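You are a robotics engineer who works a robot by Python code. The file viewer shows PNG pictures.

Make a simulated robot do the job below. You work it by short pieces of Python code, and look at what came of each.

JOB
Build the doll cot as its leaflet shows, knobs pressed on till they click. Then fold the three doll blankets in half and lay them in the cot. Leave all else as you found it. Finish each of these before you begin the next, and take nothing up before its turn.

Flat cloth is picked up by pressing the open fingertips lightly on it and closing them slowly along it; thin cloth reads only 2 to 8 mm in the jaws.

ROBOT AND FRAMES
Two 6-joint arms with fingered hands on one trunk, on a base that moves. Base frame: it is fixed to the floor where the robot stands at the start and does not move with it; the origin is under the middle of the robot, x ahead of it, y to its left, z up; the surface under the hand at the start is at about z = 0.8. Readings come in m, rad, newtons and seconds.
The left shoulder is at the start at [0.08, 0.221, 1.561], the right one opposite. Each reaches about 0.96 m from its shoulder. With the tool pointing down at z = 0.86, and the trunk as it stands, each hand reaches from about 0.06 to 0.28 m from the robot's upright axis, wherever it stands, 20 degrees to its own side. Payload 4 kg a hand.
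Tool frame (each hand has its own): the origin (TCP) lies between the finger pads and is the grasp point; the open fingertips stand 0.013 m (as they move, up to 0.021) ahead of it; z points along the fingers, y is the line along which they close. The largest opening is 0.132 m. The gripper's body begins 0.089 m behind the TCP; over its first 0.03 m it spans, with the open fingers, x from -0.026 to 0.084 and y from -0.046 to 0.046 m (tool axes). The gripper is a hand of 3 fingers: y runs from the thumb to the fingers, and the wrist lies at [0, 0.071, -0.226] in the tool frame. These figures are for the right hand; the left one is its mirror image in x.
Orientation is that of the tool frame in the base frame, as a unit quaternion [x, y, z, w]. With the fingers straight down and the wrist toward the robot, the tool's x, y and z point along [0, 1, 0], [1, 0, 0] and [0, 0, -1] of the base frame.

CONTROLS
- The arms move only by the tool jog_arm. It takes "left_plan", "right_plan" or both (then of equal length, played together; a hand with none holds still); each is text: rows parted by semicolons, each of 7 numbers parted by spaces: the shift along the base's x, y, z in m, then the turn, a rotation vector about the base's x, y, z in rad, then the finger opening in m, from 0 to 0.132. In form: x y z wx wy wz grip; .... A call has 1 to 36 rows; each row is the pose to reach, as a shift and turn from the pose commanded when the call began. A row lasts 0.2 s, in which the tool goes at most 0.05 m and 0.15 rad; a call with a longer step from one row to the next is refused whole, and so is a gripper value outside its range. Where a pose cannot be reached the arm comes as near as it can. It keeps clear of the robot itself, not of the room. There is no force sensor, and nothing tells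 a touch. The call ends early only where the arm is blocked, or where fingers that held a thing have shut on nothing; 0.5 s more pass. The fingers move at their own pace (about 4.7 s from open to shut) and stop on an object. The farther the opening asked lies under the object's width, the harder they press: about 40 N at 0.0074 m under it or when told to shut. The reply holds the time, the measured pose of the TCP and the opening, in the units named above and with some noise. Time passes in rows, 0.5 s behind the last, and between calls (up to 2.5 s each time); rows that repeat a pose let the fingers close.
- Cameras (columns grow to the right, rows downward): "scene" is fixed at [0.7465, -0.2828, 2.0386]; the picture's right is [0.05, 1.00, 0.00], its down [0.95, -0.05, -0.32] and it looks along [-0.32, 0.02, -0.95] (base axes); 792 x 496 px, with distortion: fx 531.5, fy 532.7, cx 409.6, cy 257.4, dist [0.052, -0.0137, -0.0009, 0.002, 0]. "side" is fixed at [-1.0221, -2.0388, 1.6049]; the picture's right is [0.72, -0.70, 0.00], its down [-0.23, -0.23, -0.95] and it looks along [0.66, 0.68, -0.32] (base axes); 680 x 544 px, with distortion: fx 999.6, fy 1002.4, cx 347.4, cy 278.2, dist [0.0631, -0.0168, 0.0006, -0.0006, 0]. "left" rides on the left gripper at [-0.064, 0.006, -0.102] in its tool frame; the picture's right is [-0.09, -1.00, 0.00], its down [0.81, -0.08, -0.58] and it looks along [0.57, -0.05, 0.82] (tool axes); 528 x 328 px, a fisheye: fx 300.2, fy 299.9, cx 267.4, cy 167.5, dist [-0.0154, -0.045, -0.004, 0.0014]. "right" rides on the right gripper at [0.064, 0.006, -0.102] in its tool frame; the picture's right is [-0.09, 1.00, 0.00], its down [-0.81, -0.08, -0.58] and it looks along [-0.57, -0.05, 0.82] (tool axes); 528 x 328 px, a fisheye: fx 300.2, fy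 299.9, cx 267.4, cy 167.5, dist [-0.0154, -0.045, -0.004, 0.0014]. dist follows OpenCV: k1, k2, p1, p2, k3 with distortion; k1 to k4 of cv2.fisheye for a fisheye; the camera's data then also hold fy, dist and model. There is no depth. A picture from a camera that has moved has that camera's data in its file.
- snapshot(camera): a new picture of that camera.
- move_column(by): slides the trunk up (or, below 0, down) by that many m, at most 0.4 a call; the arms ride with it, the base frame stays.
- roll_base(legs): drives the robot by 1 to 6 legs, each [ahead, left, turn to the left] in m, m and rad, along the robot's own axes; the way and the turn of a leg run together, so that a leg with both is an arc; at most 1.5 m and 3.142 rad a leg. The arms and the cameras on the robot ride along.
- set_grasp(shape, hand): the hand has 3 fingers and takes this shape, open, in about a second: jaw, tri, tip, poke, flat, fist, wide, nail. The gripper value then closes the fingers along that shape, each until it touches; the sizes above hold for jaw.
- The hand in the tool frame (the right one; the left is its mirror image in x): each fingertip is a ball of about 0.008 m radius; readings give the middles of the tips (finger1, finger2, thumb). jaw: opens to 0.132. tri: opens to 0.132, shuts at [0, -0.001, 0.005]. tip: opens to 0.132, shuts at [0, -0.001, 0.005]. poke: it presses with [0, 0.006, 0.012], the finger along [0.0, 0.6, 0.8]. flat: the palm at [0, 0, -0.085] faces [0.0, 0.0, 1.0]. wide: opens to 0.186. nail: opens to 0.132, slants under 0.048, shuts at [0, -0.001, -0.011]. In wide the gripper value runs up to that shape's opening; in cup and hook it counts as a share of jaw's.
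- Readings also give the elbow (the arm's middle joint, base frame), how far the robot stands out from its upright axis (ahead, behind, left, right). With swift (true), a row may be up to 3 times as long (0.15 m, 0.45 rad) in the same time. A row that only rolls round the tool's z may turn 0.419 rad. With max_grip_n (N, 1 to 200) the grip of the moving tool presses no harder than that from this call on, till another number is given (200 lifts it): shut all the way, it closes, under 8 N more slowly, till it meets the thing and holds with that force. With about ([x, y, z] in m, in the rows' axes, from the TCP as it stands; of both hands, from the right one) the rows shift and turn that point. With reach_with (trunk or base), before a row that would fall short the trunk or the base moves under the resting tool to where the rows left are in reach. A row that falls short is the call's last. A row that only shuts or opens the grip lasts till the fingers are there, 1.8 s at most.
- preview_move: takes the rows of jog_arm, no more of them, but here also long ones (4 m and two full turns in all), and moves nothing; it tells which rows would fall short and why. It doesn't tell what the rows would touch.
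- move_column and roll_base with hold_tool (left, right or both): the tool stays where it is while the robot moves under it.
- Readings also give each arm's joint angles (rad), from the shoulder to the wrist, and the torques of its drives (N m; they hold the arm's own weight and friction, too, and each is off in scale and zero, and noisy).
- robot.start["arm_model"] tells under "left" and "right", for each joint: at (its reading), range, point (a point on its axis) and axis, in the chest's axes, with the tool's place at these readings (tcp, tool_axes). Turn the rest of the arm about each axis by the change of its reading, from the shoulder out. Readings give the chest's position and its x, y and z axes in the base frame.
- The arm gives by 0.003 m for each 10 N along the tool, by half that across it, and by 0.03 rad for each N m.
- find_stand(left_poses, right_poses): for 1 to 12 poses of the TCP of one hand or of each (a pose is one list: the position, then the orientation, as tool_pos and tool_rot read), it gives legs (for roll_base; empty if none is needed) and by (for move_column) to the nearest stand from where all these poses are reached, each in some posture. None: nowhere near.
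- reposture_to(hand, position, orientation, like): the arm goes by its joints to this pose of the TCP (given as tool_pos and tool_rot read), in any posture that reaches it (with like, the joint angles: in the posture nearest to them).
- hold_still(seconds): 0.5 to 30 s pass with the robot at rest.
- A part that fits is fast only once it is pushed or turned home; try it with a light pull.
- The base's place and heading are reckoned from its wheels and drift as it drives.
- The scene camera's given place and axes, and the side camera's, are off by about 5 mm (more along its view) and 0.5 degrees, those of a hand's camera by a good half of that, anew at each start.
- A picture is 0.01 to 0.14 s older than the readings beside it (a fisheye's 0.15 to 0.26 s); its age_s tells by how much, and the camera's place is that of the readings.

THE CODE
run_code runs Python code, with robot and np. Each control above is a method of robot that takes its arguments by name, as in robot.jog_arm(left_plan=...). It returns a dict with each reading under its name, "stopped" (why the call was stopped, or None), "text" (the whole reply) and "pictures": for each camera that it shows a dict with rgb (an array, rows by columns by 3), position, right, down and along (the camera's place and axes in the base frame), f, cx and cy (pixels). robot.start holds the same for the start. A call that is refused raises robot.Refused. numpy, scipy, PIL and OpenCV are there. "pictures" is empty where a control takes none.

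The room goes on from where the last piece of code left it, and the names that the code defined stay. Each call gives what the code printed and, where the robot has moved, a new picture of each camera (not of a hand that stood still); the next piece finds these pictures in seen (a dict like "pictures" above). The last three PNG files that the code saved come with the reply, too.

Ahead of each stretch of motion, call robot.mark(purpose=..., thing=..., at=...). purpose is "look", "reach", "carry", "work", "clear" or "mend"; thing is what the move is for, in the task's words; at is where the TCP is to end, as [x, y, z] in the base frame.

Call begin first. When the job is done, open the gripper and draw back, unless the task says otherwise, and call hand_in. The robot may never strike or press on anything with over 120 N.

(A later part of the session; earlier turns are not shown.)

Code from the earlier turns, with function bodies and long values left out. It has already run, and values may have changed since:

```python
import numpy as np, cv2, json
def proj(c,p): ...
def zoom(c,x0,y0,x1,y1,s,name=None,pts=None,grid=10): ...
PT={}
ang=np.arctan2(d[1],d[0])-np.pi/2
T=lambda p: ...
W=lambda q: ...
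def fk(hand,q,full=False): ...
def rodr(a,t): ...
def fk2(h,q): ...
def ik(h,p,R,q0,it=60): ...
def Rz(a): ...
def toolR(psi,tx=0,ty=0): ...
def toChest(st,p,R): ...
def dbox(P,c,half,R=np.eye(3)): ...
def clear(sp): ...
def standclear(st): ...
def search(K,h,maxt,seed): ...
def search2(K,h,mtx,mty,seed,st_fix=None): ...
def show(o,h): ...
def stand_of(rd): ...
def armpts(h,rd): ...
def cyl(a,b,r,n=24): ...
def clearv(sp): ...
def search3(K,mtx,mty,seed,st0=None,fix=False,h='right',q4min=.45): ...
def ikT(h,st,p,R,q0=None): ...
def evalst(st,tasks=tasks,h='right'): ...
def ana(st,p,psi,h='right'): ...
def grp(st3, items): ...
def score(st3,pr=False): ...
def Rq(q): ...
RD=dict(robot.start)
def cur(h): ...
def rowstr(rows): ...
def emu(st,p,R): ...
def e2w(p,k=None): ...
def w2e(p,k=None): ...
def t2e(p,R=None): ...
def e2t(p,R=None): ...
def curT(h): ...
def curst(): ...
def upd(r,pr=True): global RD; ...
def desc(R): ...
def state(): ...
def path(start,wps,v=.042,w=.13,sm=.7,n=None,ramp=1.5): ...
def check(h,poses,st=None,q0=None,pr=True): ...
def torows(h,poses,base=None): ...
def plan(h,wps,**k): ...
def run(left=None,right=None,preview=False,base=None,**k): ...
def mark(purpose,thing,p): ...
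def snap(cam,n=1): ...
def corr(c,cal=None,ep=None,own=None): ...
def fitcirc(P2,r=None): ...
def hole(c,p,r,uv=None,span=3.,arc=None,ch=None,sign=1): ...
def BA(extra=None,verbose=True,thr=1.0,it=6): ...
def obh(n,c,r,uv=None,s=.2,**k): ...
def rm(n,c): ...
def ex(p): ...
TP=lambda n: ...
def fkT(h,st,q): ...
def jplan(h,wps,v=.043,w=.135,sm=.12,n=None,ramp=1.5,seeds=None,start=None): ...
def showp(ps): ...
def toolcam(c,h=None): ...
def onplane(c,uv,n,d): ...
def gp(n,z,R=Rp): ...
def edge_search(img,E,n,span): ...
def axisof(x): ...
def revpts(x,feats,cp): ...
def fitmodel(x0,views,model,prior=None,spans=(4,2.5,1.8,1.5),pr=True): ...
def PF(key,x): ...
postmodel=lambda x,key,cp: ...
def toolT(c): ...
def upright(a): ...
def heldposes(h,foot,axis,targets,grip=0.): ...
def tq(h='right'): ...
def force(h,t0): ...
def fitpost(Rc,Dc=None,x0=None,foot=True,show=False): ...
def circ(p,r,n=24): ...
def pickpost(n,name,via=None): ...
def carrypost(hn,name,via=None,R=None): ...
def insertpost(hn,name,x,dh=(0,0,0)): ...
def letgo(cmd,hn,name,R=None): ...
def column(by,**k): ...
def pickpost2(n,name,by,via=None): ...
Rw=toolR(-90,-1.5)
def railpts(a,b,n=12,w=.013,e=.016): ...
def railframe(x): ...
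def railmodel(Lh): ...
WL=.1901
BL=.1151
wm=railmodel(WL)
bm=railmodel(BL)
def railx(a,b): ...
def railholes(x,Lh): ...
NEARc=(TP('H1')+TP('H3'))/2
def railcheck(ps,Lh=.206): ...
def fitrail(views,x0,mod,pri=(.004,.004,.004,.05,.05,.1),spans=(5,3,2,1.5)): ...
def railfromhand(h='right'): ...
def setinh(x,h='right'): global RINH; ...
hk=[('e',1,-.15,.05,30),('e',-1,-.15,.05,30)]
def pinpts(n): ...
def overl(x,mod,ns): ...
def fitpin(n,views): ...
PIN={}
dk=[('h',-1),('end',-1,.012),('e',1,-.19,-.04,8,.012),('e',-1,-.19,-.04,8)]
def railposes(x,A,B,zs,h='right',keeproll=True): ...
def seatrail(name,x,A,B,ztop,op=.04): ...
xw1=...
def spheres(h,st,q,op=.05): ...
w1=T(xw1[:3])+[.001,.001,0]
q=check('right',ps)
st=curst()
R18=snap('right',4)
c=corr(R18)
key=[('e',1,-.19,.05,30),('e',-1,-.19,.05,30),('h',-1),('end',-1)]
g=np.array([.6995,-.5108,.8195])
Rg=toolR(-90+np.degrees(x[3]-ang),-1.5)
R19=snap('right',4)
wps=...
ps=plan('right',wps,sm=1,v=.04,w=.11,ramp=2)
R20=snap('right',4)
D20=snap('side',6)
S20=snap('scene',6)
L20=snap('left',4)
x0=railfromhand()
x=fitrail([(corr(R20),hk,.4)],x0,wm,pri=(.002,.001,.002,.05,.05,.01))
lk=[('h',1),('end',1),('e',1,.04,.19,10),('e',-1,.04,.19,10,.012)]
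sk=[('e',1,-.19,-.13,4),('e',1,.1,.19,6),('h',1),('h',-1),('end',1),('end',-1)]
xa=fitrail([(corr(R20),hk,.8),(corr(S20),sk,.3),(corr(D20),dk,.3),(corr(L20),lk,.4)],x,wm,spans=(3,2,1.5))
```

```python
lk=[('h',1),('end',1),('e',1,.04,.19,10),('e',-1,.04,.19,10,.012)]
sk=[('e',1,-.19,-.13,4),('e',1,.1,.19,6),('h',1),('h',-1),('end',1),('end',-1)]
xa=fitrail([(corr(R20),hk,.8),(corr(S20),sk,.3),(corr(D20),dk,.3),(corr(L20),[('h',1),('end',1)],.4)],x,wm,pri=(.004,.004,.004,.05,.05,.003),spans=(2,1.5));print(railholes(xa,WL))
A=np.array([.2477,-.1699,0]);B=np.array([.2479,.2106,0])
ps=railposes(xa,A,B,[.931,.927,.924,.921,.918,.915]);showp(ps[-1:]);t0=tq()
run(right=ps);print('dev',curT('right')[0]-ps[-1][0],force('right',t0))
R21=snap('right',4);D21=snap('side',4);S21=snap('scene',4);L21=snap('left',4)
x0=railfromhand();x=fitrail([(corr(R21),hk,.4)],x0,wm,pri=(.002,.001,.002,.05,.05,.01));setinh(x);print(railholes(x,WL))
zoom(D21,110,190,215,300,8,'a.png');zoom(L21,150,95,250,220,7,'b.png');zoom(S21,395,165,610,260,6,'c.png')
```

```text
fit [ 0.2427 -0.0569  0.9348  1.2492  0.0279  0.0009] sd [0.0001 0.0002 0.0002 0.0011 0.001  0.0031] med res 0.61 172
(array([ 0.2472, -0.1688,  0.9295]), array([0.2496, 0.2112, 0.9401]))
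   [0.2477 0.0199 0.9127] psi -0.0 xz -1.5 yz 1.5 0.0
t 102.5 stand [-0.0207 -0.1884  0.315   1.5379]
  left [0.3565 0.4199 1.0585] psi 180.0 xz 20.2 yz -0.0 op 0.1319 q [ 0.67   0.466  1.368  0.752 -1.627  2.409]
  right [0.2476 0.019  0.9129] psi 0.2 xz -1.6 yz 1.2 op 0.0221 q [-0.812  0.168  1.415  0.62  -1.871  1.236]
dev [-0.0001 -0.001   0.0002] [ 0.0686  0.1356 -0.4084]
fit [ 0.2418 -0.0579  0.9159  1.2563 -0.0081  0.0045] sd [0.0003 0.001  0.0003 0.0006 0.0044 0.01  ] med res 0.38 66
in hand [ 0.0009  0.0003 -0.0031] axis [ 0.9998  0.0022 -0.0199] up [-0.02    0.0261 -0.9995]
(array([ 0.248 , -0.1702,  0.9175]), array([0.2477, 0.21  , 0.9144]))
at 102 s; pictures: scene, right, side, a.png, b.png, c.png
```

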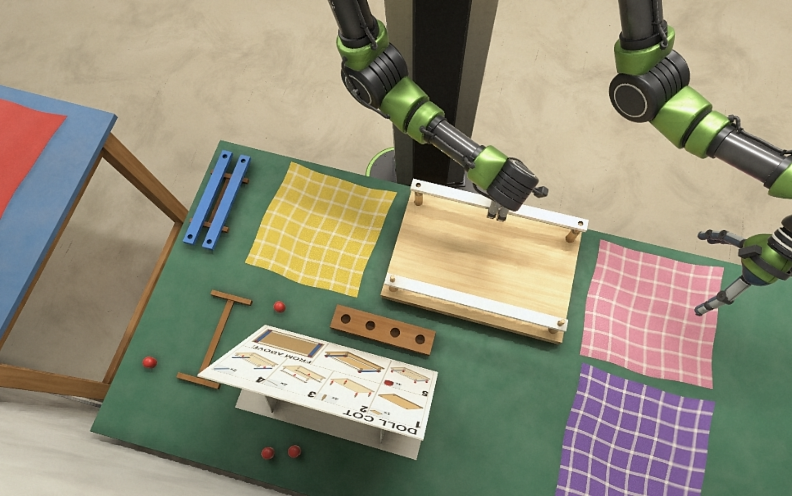

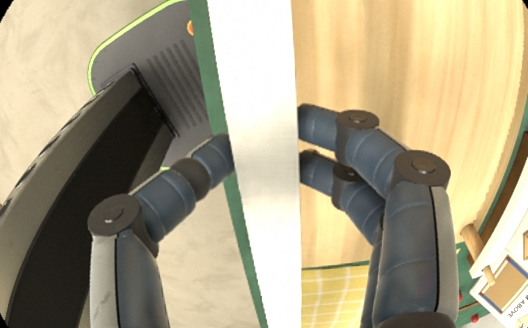

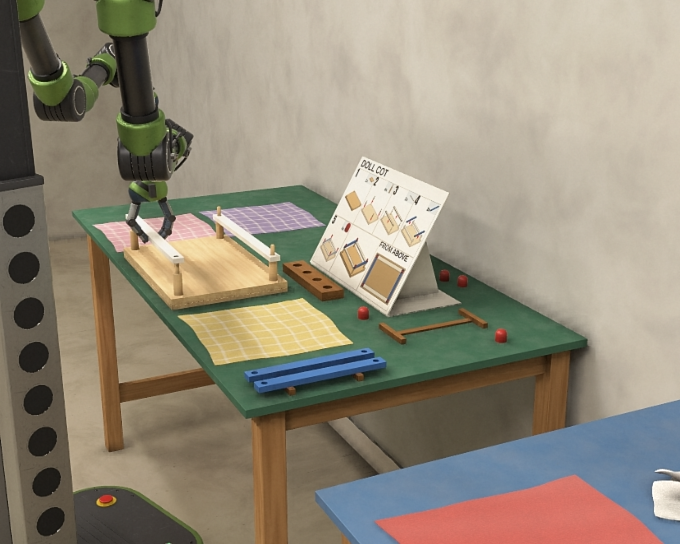

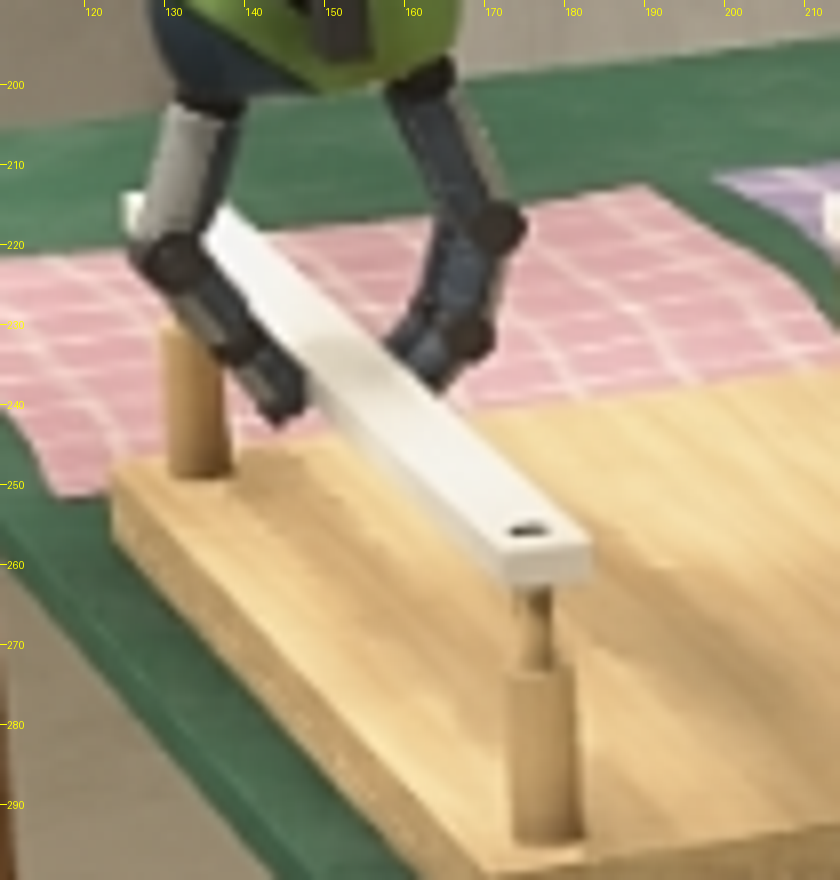

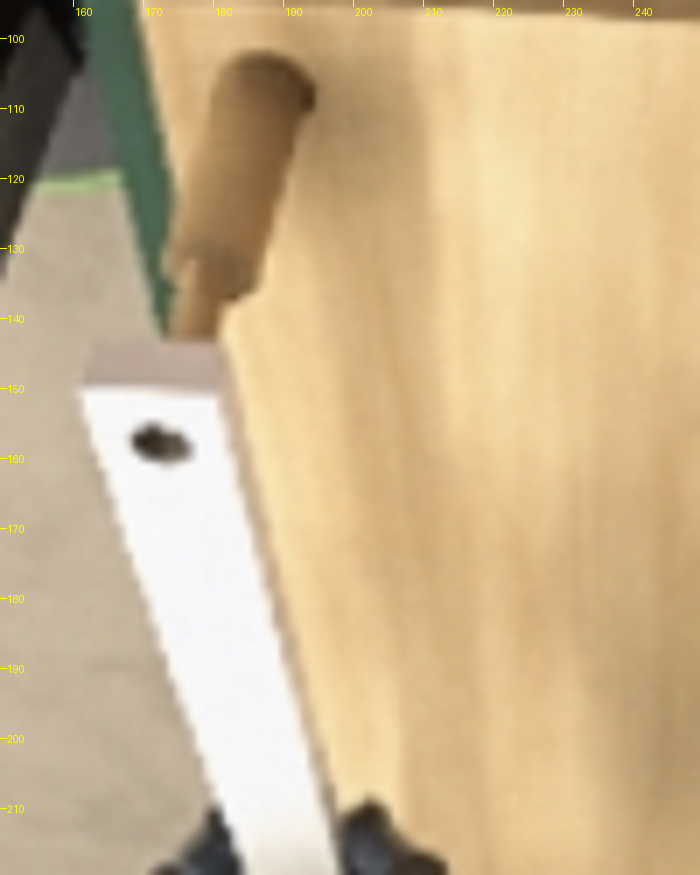

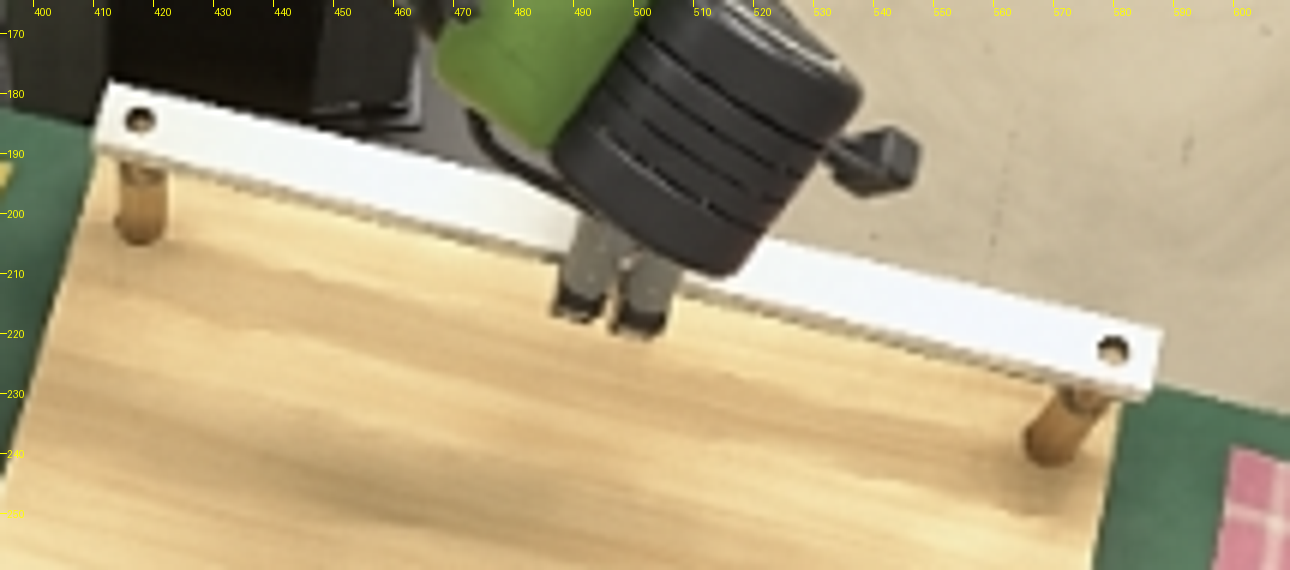

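```python
x[4]+=.006
seatrail('second white rail',x,A,B,.887)
b1=(TP('b1n')+TP('b1f'))/2;b2=(TP('b2n')+TP('b2f'))/2;RC=(TP('H1')+TP('H2'))/2;LC=(TP('H3')+TP('H4'))/2
st=curst()
for z in(1.48,1.51,1.538,1.56,1.58): print(z,[round(float(ikT('right',list(st[:3])+[z],(*w[:2],zz),Rw)[0]),2) for w,zz in((b2,.82),(b2,.85),(b1,.82),(b1,.85),(RC,.896),(RC,.935),(LC,.896),(LC,.935))])
S22=snap('scene',6);D22=snap('side',4);zoom(D22,115,195,295,305,7,'a.png')
```

```text
t 103.8 stand [-0.0207 -0.1883  0.315   1.5379]
  left [0.3566 0.4199 1.0585] psi 180.0 xz 20.2 yz -0.0 op 0.1319 q [ 0.67   0.466  1.368  0.752 -1.627  2.409]
  right [0.2475 0.0201 0.8842] psi 0.1 xz -1.4 yz 1.8 op 0.0223 q [-0.817  0.18   1.318  0.6   -1.794  1.185]
dev [-0.0001  0.0007  0.0007] [ 0.5487 -0.1144  1.0401]
t 106.2 stand [-0.0208 -0.1885  0.315   1.5379]
  left [0.3565 0.4199 1.0585] psi 180.0 xz 20.2 yz -0.0 op 0.1319 q [ 0.67   0.466  1.368  0.752 -1.627  2.409]
  right [0.2475 0.0191 0.9331] psi 0.1 xz -1.4 yz 1.8 op 0.0391 q [-0.817  0.161  1.485  0.625 -1.916  1.272]
1.48 [-10.32, -13.04, -10.46, -13.04, 0.57, 0.47, 0.43, 0.38]
1.51 [0.08, -10.32, 0.07, -10.46, 0.66, 0.55, 0.48, 0.42]
1.538 [0.18, 0.08, 0.16, 0.07, 0.75, 0.63, 0.38, 0.46]
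1.56 [0.26, 0.15, 0.23, 0.13, 0.81, 0.69, 0.02, 0.5]
1.58 [0.36, 0.22, 0.3, 0.2, 0.86, 0.76, -11.16, 0.35]
at 106 s; pictures: scene, right, side, a.png
```

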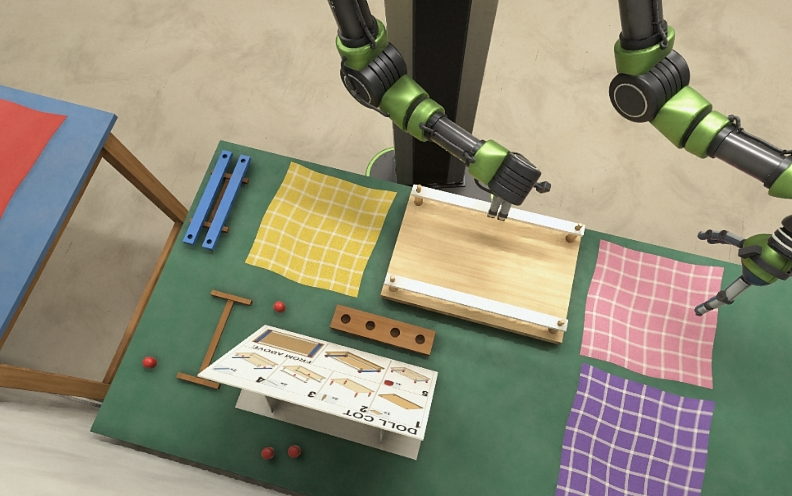

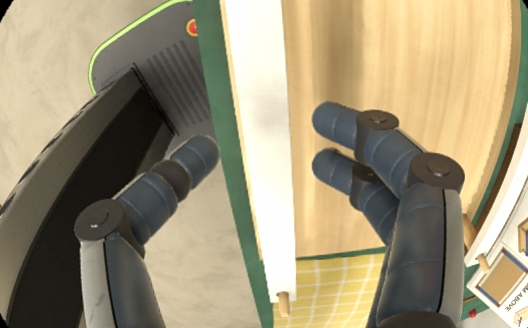

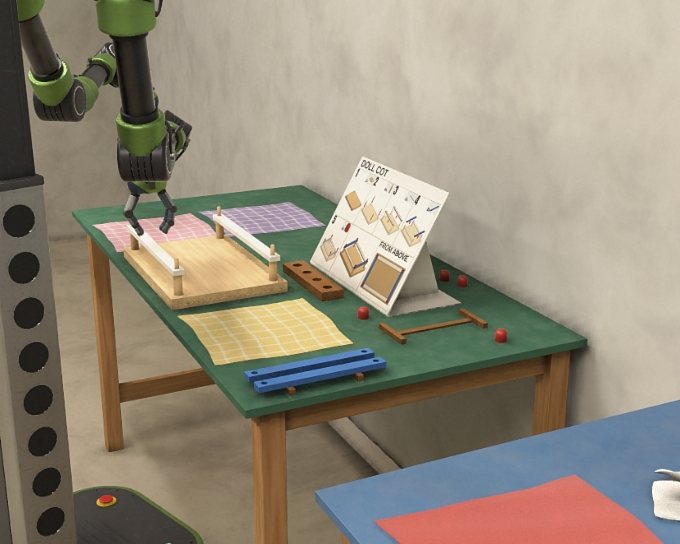

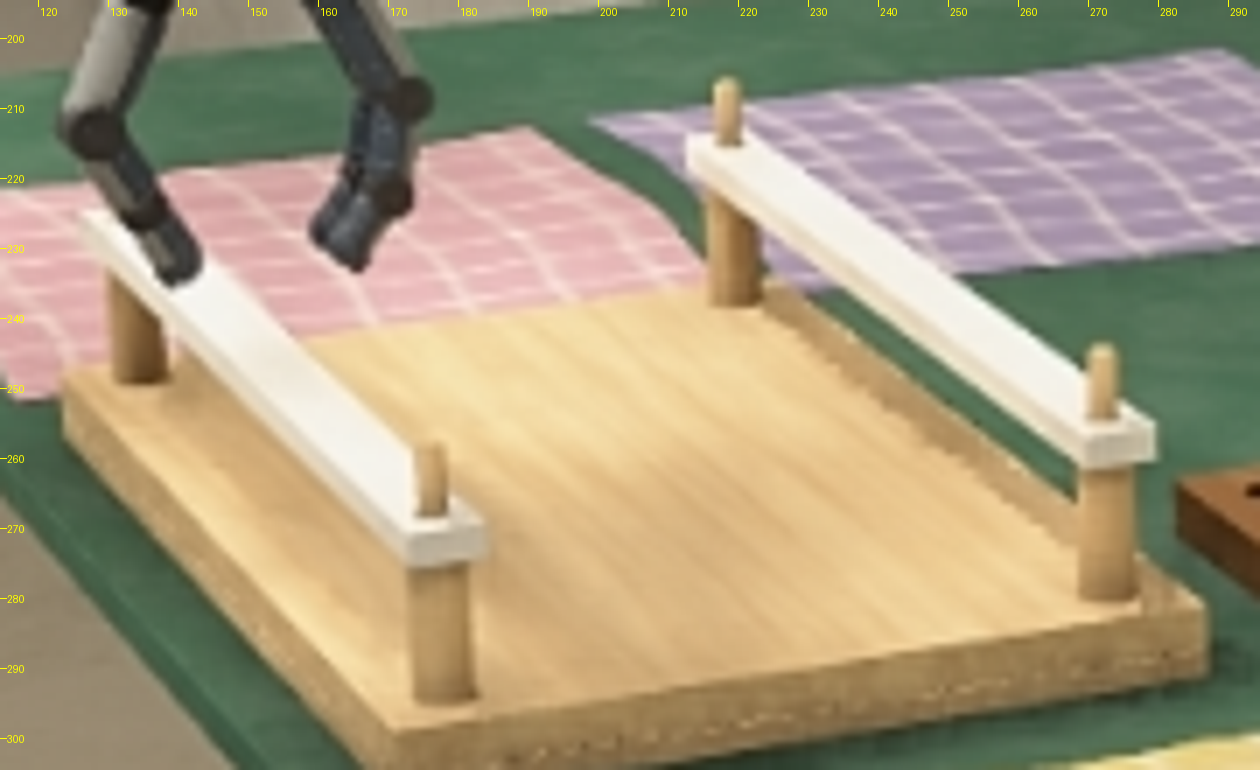

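```python
mark('reach','first blue rail',[b2[0],b2[1],.82])
ps=jplan('right',[(np.array([.35,-.15,.945]),toolR(-50,-3),.034),(np.array([.38,-.45,.90]),toolR(-85,-5),.034),(np.array([b2[0],b2[1]-.002,.85]),Rw,.034)]);check('right',ps)
assert min(p[0][2] for p in ps if p[0][1]>-.23)>.93
run(right=ps)
R23=snap('right',4);c=corr(R23)
bkey=[('e',1,-.115,.05,24),('e',-1,-.115,.05,24),('h',-1),('end',-1)]
x=fitrail([(c,bkey,.4)],railx(PT['b2n'],PT['b2f']),bm,pri=(.002,.002,.0004,.02,.002,.002));print(railholes(x,BL),T(x[:3]))
zoom(R23,100,0,430,328,3,'a.png',grid=20,pts=proj(c,bm(x,bkey,0)[0]))
```

```text
right rows 21 joint margin 0.08 (j5) clearance 0.127 ikerr 0.0000 maxdq 0.15 end [ 1.31  0.24  1.12  0.37 -1.93  0.61]
t 111.8 stand [-0.0204 -0.1911  0.315   1.5379]
  left [0.3569 0.4187 1.059 ] psi 179.9 xz 20.0 yz -0.0 op 0.1319 q [ 0.672  0.468  1.365  0.752 -1.627  2.407]
  right [ 0.3675 -0.6883  0.8504] psi -90.2 xz 0.0 yz 1.7 op 0.0344 q [ 1.309  0.222  1.157  0.374 -1.939  0.613]
fit [ 0.1374 -0.7652  0.8213 -0.3167 -0.0004 -0.    ] sd [0.0005 0.0002 0.0003 0.0007 0.002  0.002 ] med res 0.22 74
(array([ 0.2528, -0.6847,  0.8214]), array([ 0.483 , -0.685 ,  0.8213])) [ 0.3679 -0.6849  0.8213]
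at 112 s; pictures: scene, right, side, a.png
```

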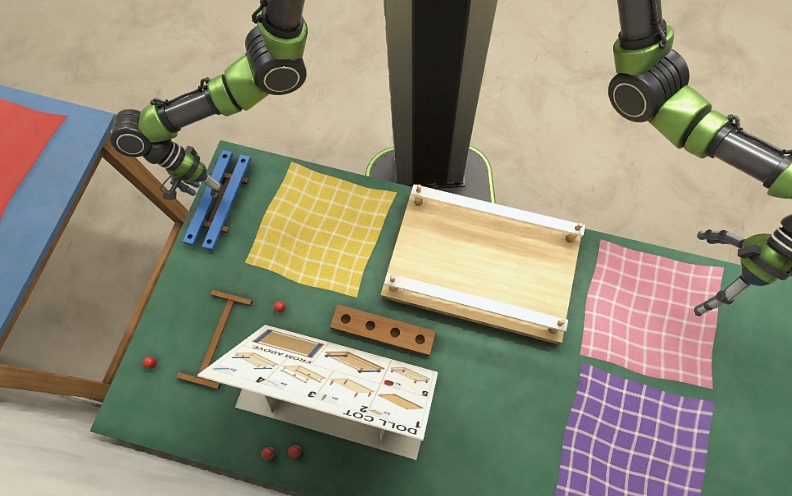

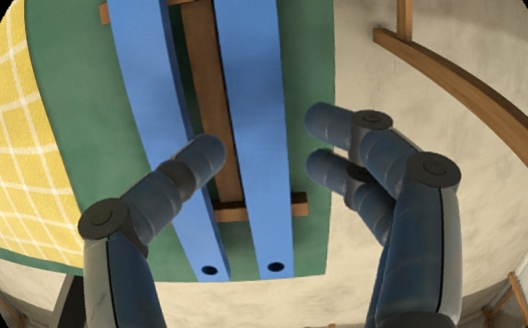

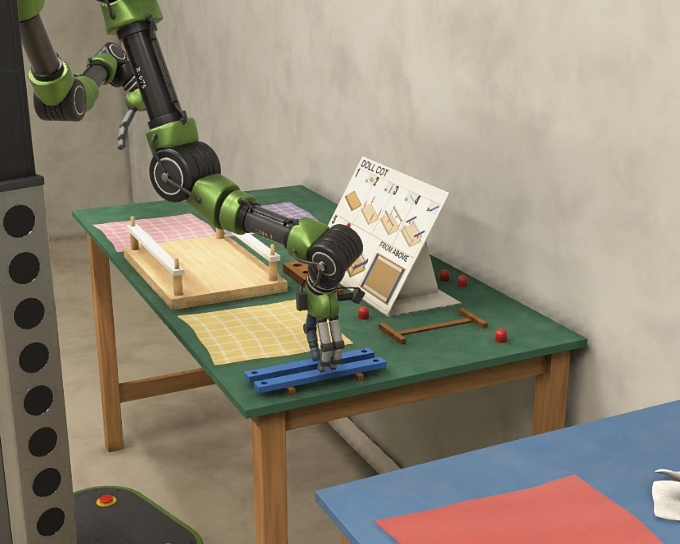

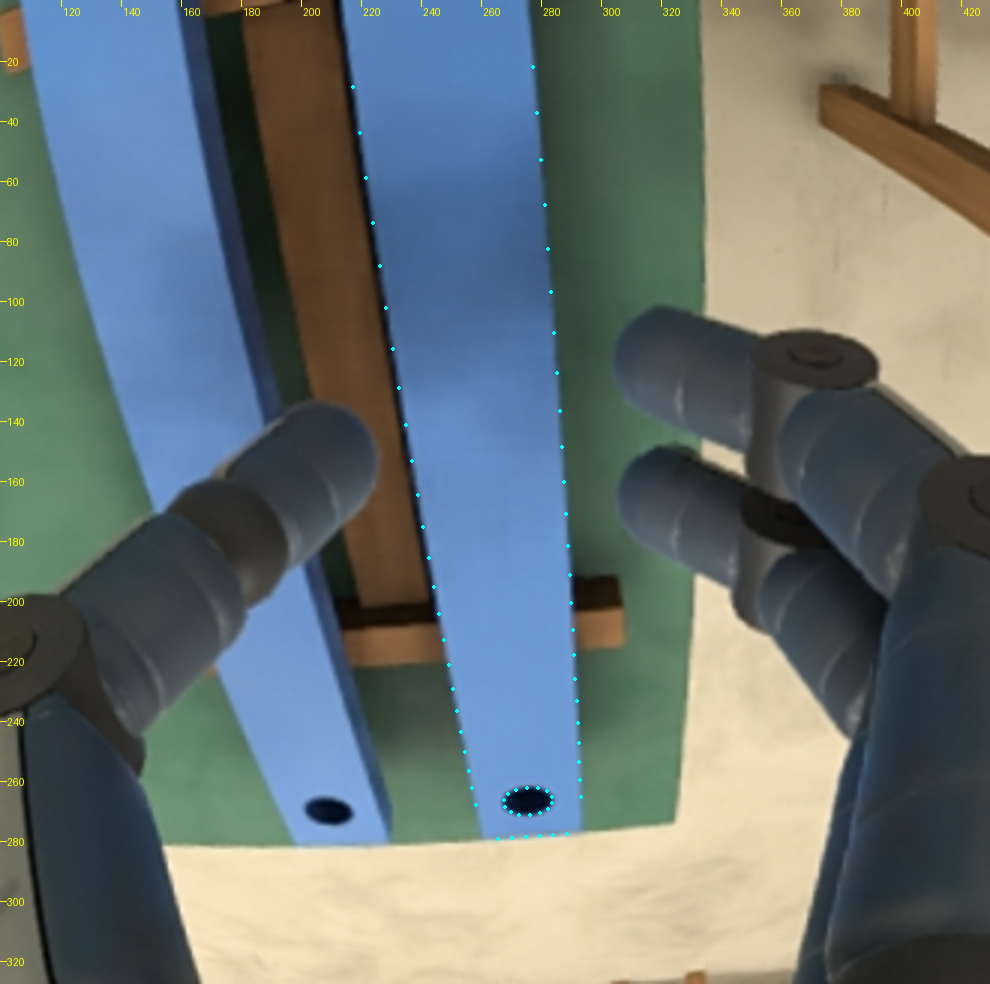

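```python
def pickblue(x,off):
    g=T(x[:3]);g[2]=.820;g[1]+=off;Rg=toolR(-90+np.degrees(x[3]-ang),-1.5)
    run(right=[(g+[0,0,.018],Rg,.034),(g+[0,0,.006],Rg,.034),(g,Rg,.034),(g,Rg,0.),(g,Rg,0.)],max_grip_n=20);print(RD['right_fingertips'])
    assert RD['right_opening']>.018
def carryblue(name,C):
    mark('carry',name,[C[0],C[1],.897]);p0,R0_=curT('right')
    ps=[(p0+[0,0,.008],R0_,0.),(p0+[0,0,.022],R0_,0.)]
    wps=[(p0+[0,.02,.05],toolR(-90,-4),0.),(np.array([.375,-.45,.915]),toolR(-92,-5),0.),(np.array([.365,-.27,.95]),toolR(-90,-2),0.)]
    if C[1]>0: wps.append((np.array([C[0],C[1]-.06,.95]),Rw,0.))
    ps+=path(ps[-1],wps+[(np.array([C[0],C[1],.932]),Rw,0.)],sm=.8,v=.042,ramp=1.5);check('right',ps);railcheck(ps,.131);return ps
pickblue(x,-.0022)
ps=carryblue('first blue rail',LC);run(right=ps,preview=True)
run(right=ps)
R24=snap('right',4);D24=snap('side',6);S24=snap('scene',6);L24=snap('left',4)
RINH=(np.array([0,0,-.002]),toolR(-90,-1.5).T@np.eye(3))
x0=railfromhand();x=fitrail([(corr(R24),bkey,.4)],x0,bm,pri=(.002,.002,.002,.05,.05,.01),spans=(7,4,2,1.5));setinh(x);print(railholes(x,BL))
allk=[('e',-1,-.13,.13,12),('e',1,-.13,.13,12),('h',1),('h',-1),('end',1),('end',-1)]
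zoom(D24,115,180,240,250,10,'a.png',pts=proj(corr(D24),overl(x,bm,['H3','H4'])))
zoom(S24,530,205,620,345,7,'b.png',pts=proj(corr(S24),overl(x,bm,['H3','H4'])))
zoom(L24,150,95,380,200,6,'c.png',pts=proj(corr(L24),overl(x,bm,['H3','H4'])))
```

```text
t 114.2 stand [-0.0204 -0.1912  0.3149  1.5379]
  left [0.3569 0.4187 1.0592] psi 179.9 xz 20.0 yz -0.0 op 0.1319 q [ 0.672  0.468  1.365  0.752 -1.627  2.407]
  right [ 0.3679 -0.687   0.8195] psi -90.2 xz -0.2 yz 1.2 op 0.0234 q [ 1.307  0.264  1.002  0.363 -1.841  0.574]
[[0.0117, 0.0192, 0.0052], [-0.0129, 0.019, 0.0053], [0.0002, -0.0183, 0.0032]]
right rows 26 joint margin 0.02 (j5) clearance 0.104 ikerr 0.0000 maxdq 0.24 end [-0.82  0.6   0.81  0.37 -0.82  2.53]
rail clearance leaflet/wall 0.154 pins 0.010
every row is in reach
t 121.0 stand [-0.0203 -0.1875  0.315   1.5379]
  left [0.3566 0.4199 1.0584] psi 180.0 xz 20.2 yz -0.0 op 0.1319 q [ 0.67   0.464  1.374  0.752 -1.628  2.41 ]
  right [0.3638 0.2112 0.9326] psi -89.8 xz 0.3 yz 1.6 op 0.0232 q [-0.824  0.588  0.843  0.358 -0.836  2.545]
fit [ 0.4116  0.0885  0.9346 -0.3174  0.0117  0.0038] sd [0.0008 0.0003 0.0003 0.0006 0.0039 0.0122] med res 0.35 74
in hand [ 0.0001 -0.0006 -0.002 ] axis [ 1.      0.0058 -0.0072] up [-0.0073  0.0314 -0.9995]
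(array([0.2488, 0.212 , 0.9333]), array([0.4789, 0.2116, 0.9359]))
at 121 s; pictures: scene, right, side, a.png, b.png, c.png
```

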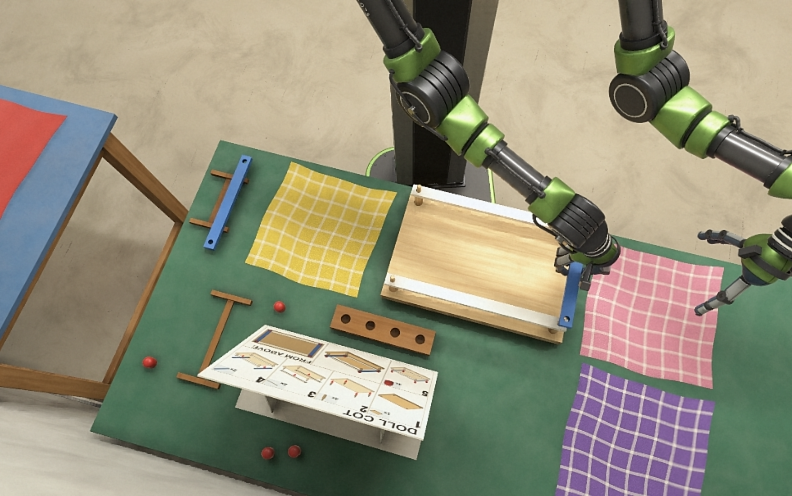

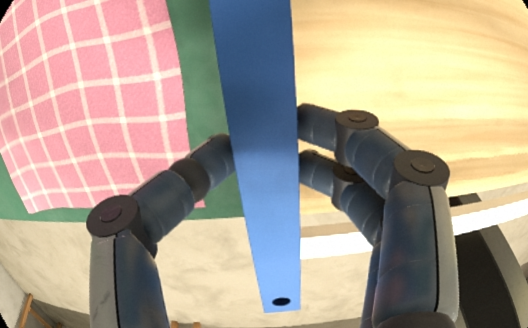

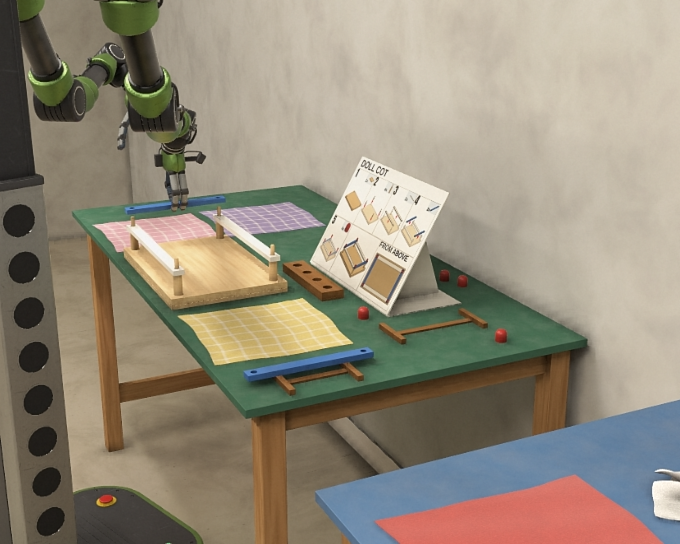

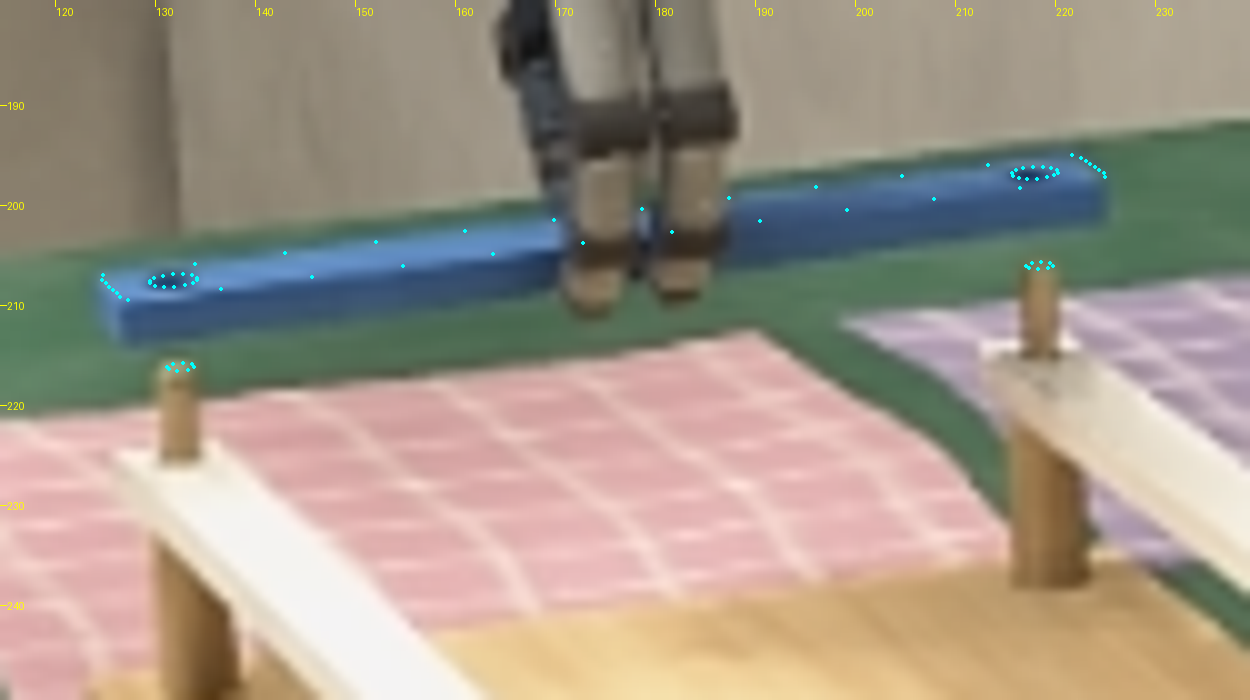

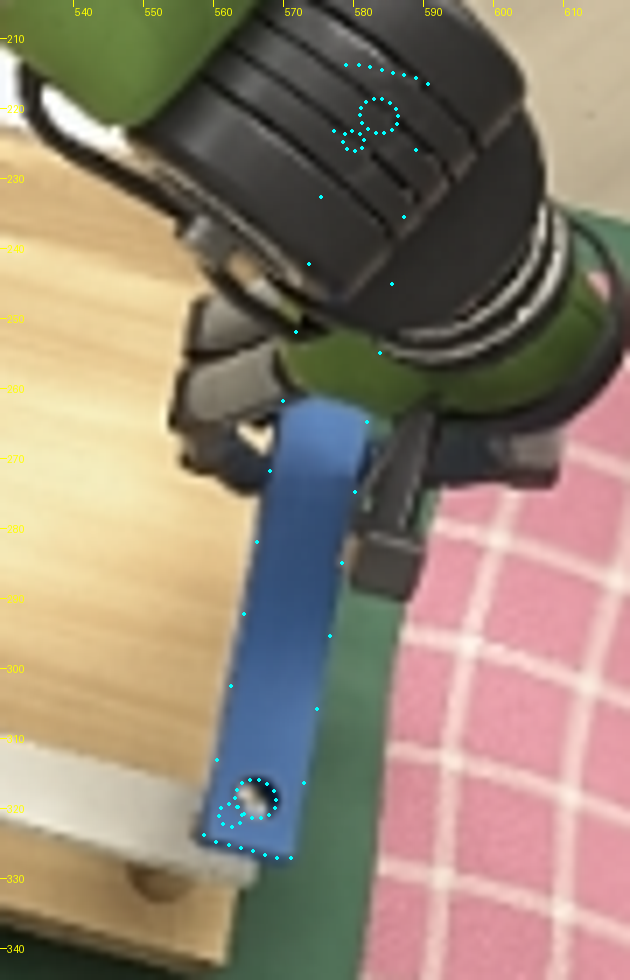

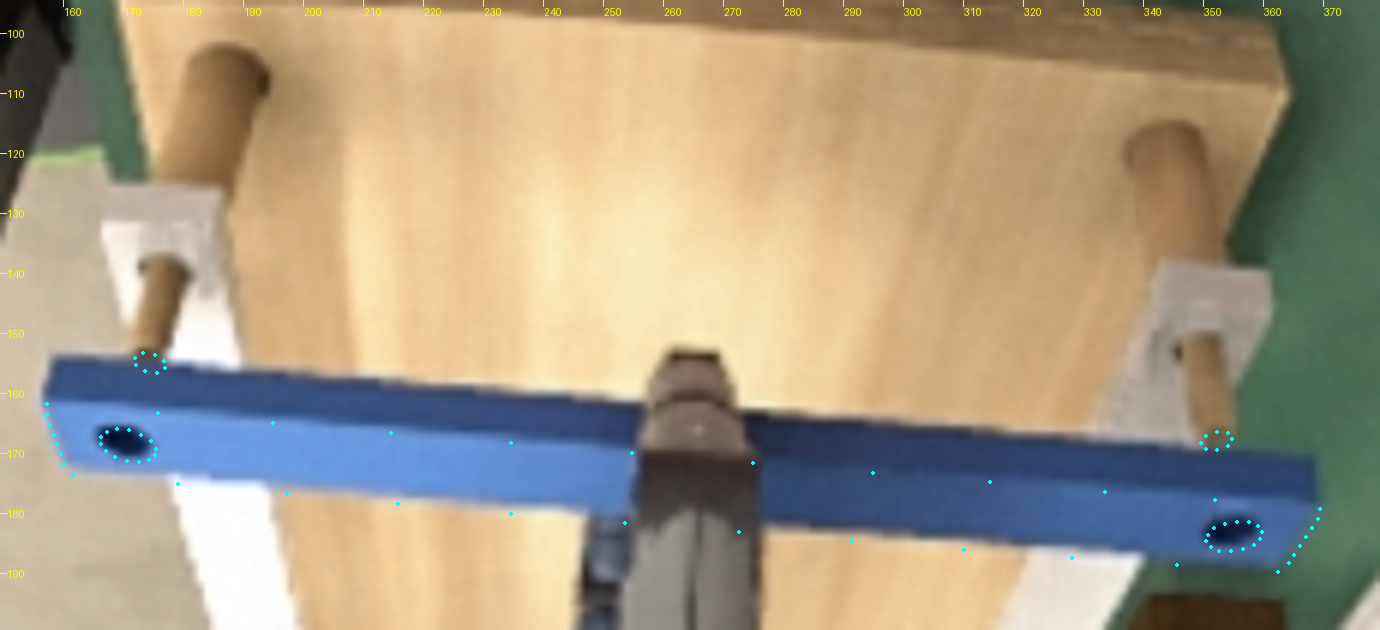

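```python
vw=[(corr(R24),bkey,.8),(corr(S24),[('h',1),('end',1),('e',1,.04,.125,8),('e',-1,.04,.125,8)],.3),(corr(D24),[('h',1),('h',-1),('e',-1,-.125,-.03,8,.012),('e',-1,.03,.125,8,.012)],.3),(corr(L24),[('h',1),('h',-1),('end',1),('end',-1),('e',-1,-.125,-.03,8),('e',-1,.04,.125,8),('e',1,-.125,-.03,8,.012),('e',1,.04,.125,8,.012)],.4)]
xa=fitrail(vw,x,bm,pri=(.004,.004,.004,.05,.05,.005),spans=(2,1.5));print(railholes(xa,BL))
def seatblue(name,xa,A,B):
    ps=railposes(xa,A,B,[.930,.926,.923,.920,.916,.910,.904,.8985]);t0=tq();q,Rq_,_=ps[-1]
    run(right=ps);dev=curT('right')[0]-q;print('dev',dev,force('right',t0))
    c=snap('right',4);x=fitrail([(corr(c),bkey,.4)],railfromhand(),bm,pri=(.002,.002,.002,.05,.05,.01));h=railholes(x,BL);print(h)
    assert dev[2]<.003 and max(h[0][2],h[1][2])<.903
    up=q+[0,0,.045];mark('clear',name,up)
    run(right=[(q,Rq_,.036)]+path((q,Rq_,.036),[(up,Rq_,.036)],v=.025,ramp=1),base={'right':(q,Rq_)})
seatblue('first blue rail',xa,np.array([.2480,.2106,0]),np.array([.4784,.2106,0]))
S25=snap('scene',6);L25=snap('left',4);zoom(L25,150,85,380,200,5,'c.png')
xb1=fitrail([(corr(S25),[('h',1),('h',-1),('end',1),('end',-1),('e',-1,-.12,.12,14)],.3)],railx(PT['b1n'],PT['b1f']),bm,pri=(.003,.003,.0003,.03,.001,.001));print(railholes(xb1,BL))
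```

```text
fit [ 0.4107  0.0889  0.9338 -0.3154  0.012   0.0371] sd [0.0001 0.0001 0.0001 0.001  0.0009 0.0119] med res 0.42 226
(array([0.2478, 0.2119, 0.9324]), array([0.478 , 0.2119, 0.9352]))
t 123.3 stand [-0.0202 -0.1873  0.315   1.5379]
  left [0.3566 0.4199 1.0585] psi 180.0 xz 20.2 yz -0.0 op 0.1319 q [ 0.67   0.463  1.374  0.752 -1.628  2.41 ]
  right [0.3649 0.2097 0.8975] psi -89.8 xz -0.5 yz 3.6 op 0.0229 q [-0.822  0.691  0.559  0.41  -0.7    2.466]
dev [ 0.0008 -0.0001  0.0002] [-0.0388 -0.8057  0.7995]
fit [ 0.4132  0.0873  0.8991 -0.3189 -0.0045 -0.0305] sd [0.0008 0.0003 0.0003 0.0006 0.0043 0.0093] med res 0.31 74
(array([0.2507, 0.2115, 0.8996]), array([0.4809, 0.2107, 0.8986]))
t 125.4 stand [-0.0204 -0.1876  0.315   1.5379]
  left [0.3566 0.42   1.0585] psi 180.0 xz 20.2 yz -0.0 op 0.1319 q [ 0.67   0.464  1.372  0.752 -1.628  2.41 ]
  right [0.3644 0.2092 0.9417] psi -89.9 xz -0.5 yz 3.6 op 0.036 q [-0.824  0.606  0.845  0.337 -0.888  2.571]
fit [ 0.1528 -0.716   0.8211 -0.3181  0.0001  0.    ] sd [0.0002 0.0002 0.0003 0.002  0.001  0.001 ] med res 0.24 60
(array([ 0.2522, -0.633 ,  0.8211]), array([ 0.4824, -0.6336,  0.8211]))
at 125 s; pictures: scene, right, side, c.png
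```

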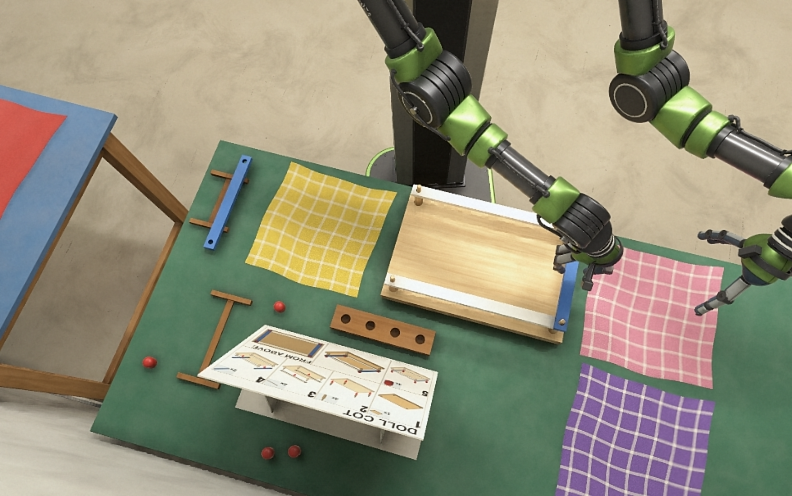

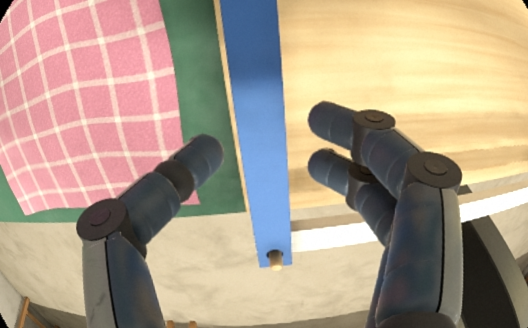

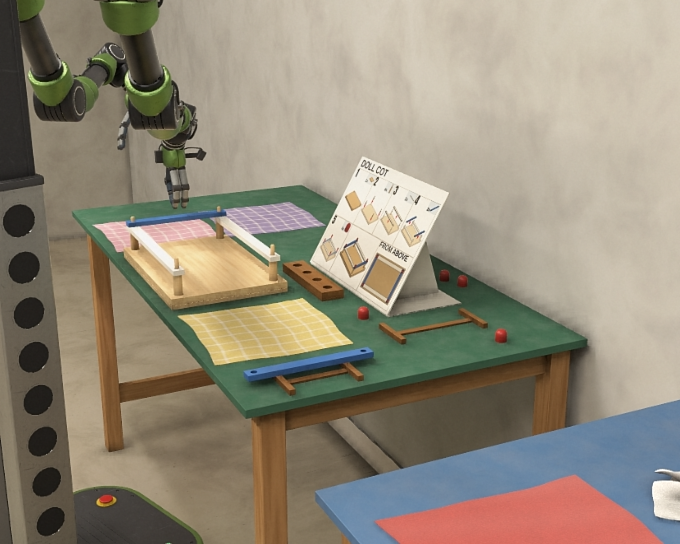

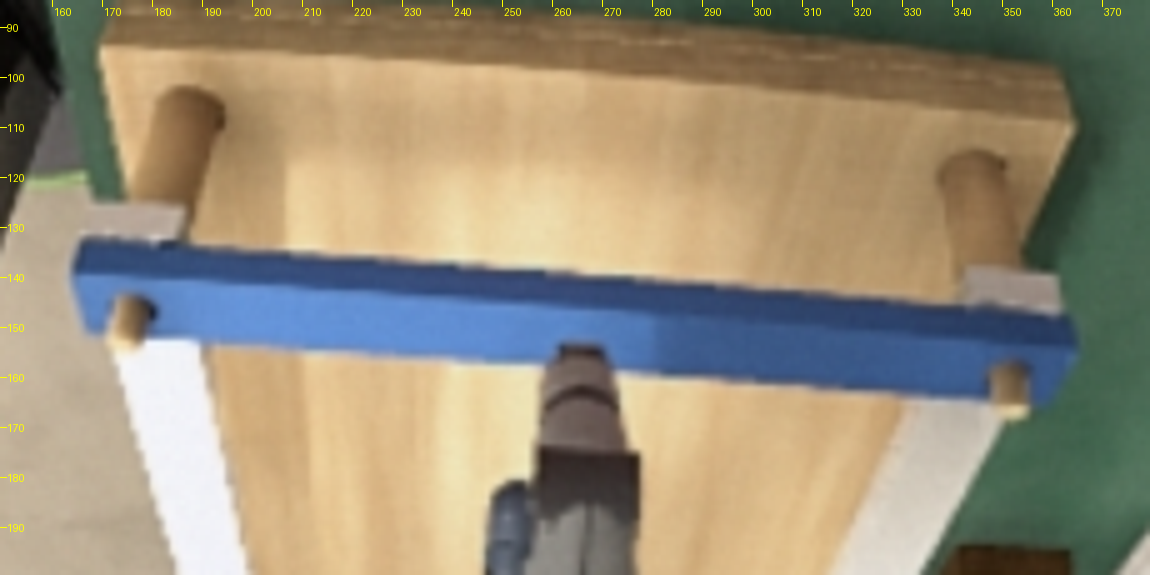

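```python
b1=T(xb1[:3])+[0,.002,0]
mark('reach','second blue rail',[b1[0],b1[1],.82])
ps=jplan('right',[(np.array([.365,-.02,.945]),toolR(-90,-2),.036),(np.array([.365,-.24,.942]),toolR(-90,-2),.036),(np.array([.375,-.45,.90]),toolR(-91,-5),.036),(np.array([b1[0],b1[1],.85]),Rw,.036)]);check('right',ps)
assert min(p[0][2] for p in ps if p[0][1]>-.22)>.93
run(right=ps)
R26=snap('right',4);c=corr(R26)
x=fitrail([(c,bkey,.4)],xb1,bm,pri=(.002,.002,.0004,.02,.002,.002),spans=(7,4,2,1.5));print(railholes(x,BL),T(x[:3]))
assert np.linalg.norm(T(x[:3])[:2]-b1[:2])<.003
pickblue(x,0)
ps=carryblue('second blue rail',RC);run(right=ps)
R27=snap('right',4);D27=snap('side',6);S27=snap('scene',6);L27=snap('left',4)
x0=railfromhand();x=fitrail([(corr(R27),bkey,.4)],x0,bm,pri=(.002,.002,.002,.05,.05,.01),spans=(7,4,2,1.5));setinh(x);print(railholes(x,BL))
zoom(D27,160,215,290,290,10,'a.png',pts=proj(corr(D27),overl(x,bm,['H1','H2'])))
zoom(S27,365,165,450,300,7,'b.png',pts=proj(corr(S27),overl(x,bm,['H1','H2'])))
```

```text
right rows 22 joint margin 0.06 (j5) clearance 0.127 ikerr 0.0000 maxdq 0.16 end [ 1.24  0.1   1.3   0.41 -1.94  0.7 ]
Traceback (most recent call last):
  File "code59", line 5, in <module>
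    assert min(p[0][2] for p in ps if p[0][1]>-.22)>.93
           ^^^^^^^^^^^^^^^^^^^^^^^^^^^^^^^^^^^^^^^^^^^^
AssertionError
at 125 s; pictures: none, as the robot has not moved
```

```python
ps=plan('right',[(np.array([.365,-.24,.942]),toolR(-90,-2),.036),(np.array([.375,-.45,.90]),toolR(-92,-5),.036),(np.array([b1[0],b1[1]+.03,.865]),toolR(-90,-3),.036),(np.array([b1[0],b1[1],.85]),Rw,.036)],sm=1);check('right',ps);run(right=ps,preview=True)
assert min(p[0][2] for p in ps if p[0][1]>-.22)>.93
run(right=ps)
R26=snap('right',4);c=corr(R26)
x=fitrail([(c,bkey,.4)],xb1,bm,pri=(.002,.002,.0004,.02,.002,.002),spans=(7,4,2,1.5));print(railholes(x,BL),T(x[:3]))
assert np.linalg.norm(T(x[:3])[:2]-b1[:2])<.003
pickblue(x,0)
ps=carryblue('second blue rail',RC);run(right=ps)
R27=snap('right',4);D27=snap('side',6);S27=snap('scene',6);L27=snap('left',4)
x0=railfromhand();x=fitrail([(corr(R27),bkey,.4)],x0,bm,pri=(.002,.002,.002,.05,.05,.01),spans=(7,4,2,1.5));setinh(x);print(railholes(x,BL))
zoom(D27,160,215,290,290,10,'a.png',pts=proj(corr(D27),overl(x,bm,['H1','H2'])))
zoom(S27,365,165,450,300,7,'b.png',pts=proj(corr(S27),overl(x,bm,['H1','H2'])))
```

```text
right rows 22 joint margin 0.06 (j5) clearance 0.127 ikerr 0.0000 maxdq 0.22 end [ 1.24  0.1   1.3   0.41 -1.94  0.7 ]
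every row is in reach
t 131.2 stand [-0.0206 -0.1907  0.315   1.5379]
  left [0.3568 0.4189 1.0589] psi 180.0 xz 20.2 yz -0.0 op 0.1319 q [ 0.672  0.468  1.365  0.752 -1.627  2.407]
  right [ 0.3674 -0.6309  0.8502] psi -90.0 xz -0.2 yz 1.7 op 0.036 q [ 1.23   0.086  1.332  0.419 -1.948  0.705]
fit [ 0.1548 -0.7142  0.8209 -0.3197  0.0001  0.    ] sd [0.0005 0.0002 0.0003 0.0007 0.0019 0.002 ] med res 0.25 74
(array([ 0.2536, -0.6305,  0.8209]), array([ 0.4838, -0.6315,  0.8209])) [ 0.3687 -0.631   0.8209]
t 133.7 stand [-0.0206 -0.1908  0.315   1.5379]
  left [0.3568 0.4188 1.059 ] psi 179.9 xz 20.0 yz -0.0 op 0.1319 q [ 0.672  0.468  1.365  0.752 -1.627  2.407]
  right [ 0.3683 -0.6315  0.8203] psi -90.0 xz 0.2 yz 1.5 op 0.0239 q [ 1.234  0.115  1.203  0.41  -1.857  0.66 ]
[[0.0119, 0.0182, 0.0048], [-0.0115, 0.0181, 0.0051], [-0.0005, -0.0192, 0.0031]]
right rows 16 joint margin 0.05 (j5) clearance 0.105 ikerr 0.0000 maxdq 0.17 end [-0.21 -0.27  1.93  0.59 -1.33  2.05]
rail clearance leaflet/wall 0.154 pins 0.010
t 138.2 stand [-0.0209 -0.1894  0.315   1.5379]
  left [0.3565 0.4198 1.0586] psi 180.0 xz 20.2 yz -0.0 op 0.1319 q [ 0.672  0.468  1.365  0.752 -1.627  2.407]
  right [ 0.3635 -0.1695  0.9317] psi -90.2 xz -0.2 yz 1.5 op 0.0238 q [-0.215 -0.272  1.934  0.588 -1.326  2.056]
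fit [ 0.2939 -0.2729  0.9333 -0.3155 -0.0252  0.007 ] sd [0.0008 0.0003 0.0003 0.0006 0.0038 0.0095] med res 0.25 74
in hand [ 0.0005 -0.0012 -0.0016] axis [ 0.9998 -0.0032  0.0214] up [ 0.0214  0.0338 -0.9992]
(array([ 0.2489, -0.1683,  0.9362]), array([ 0.4791, -0.1684,  0.9304]))
at 138 s; pictures: scene, right, side, a.png, b.png
```

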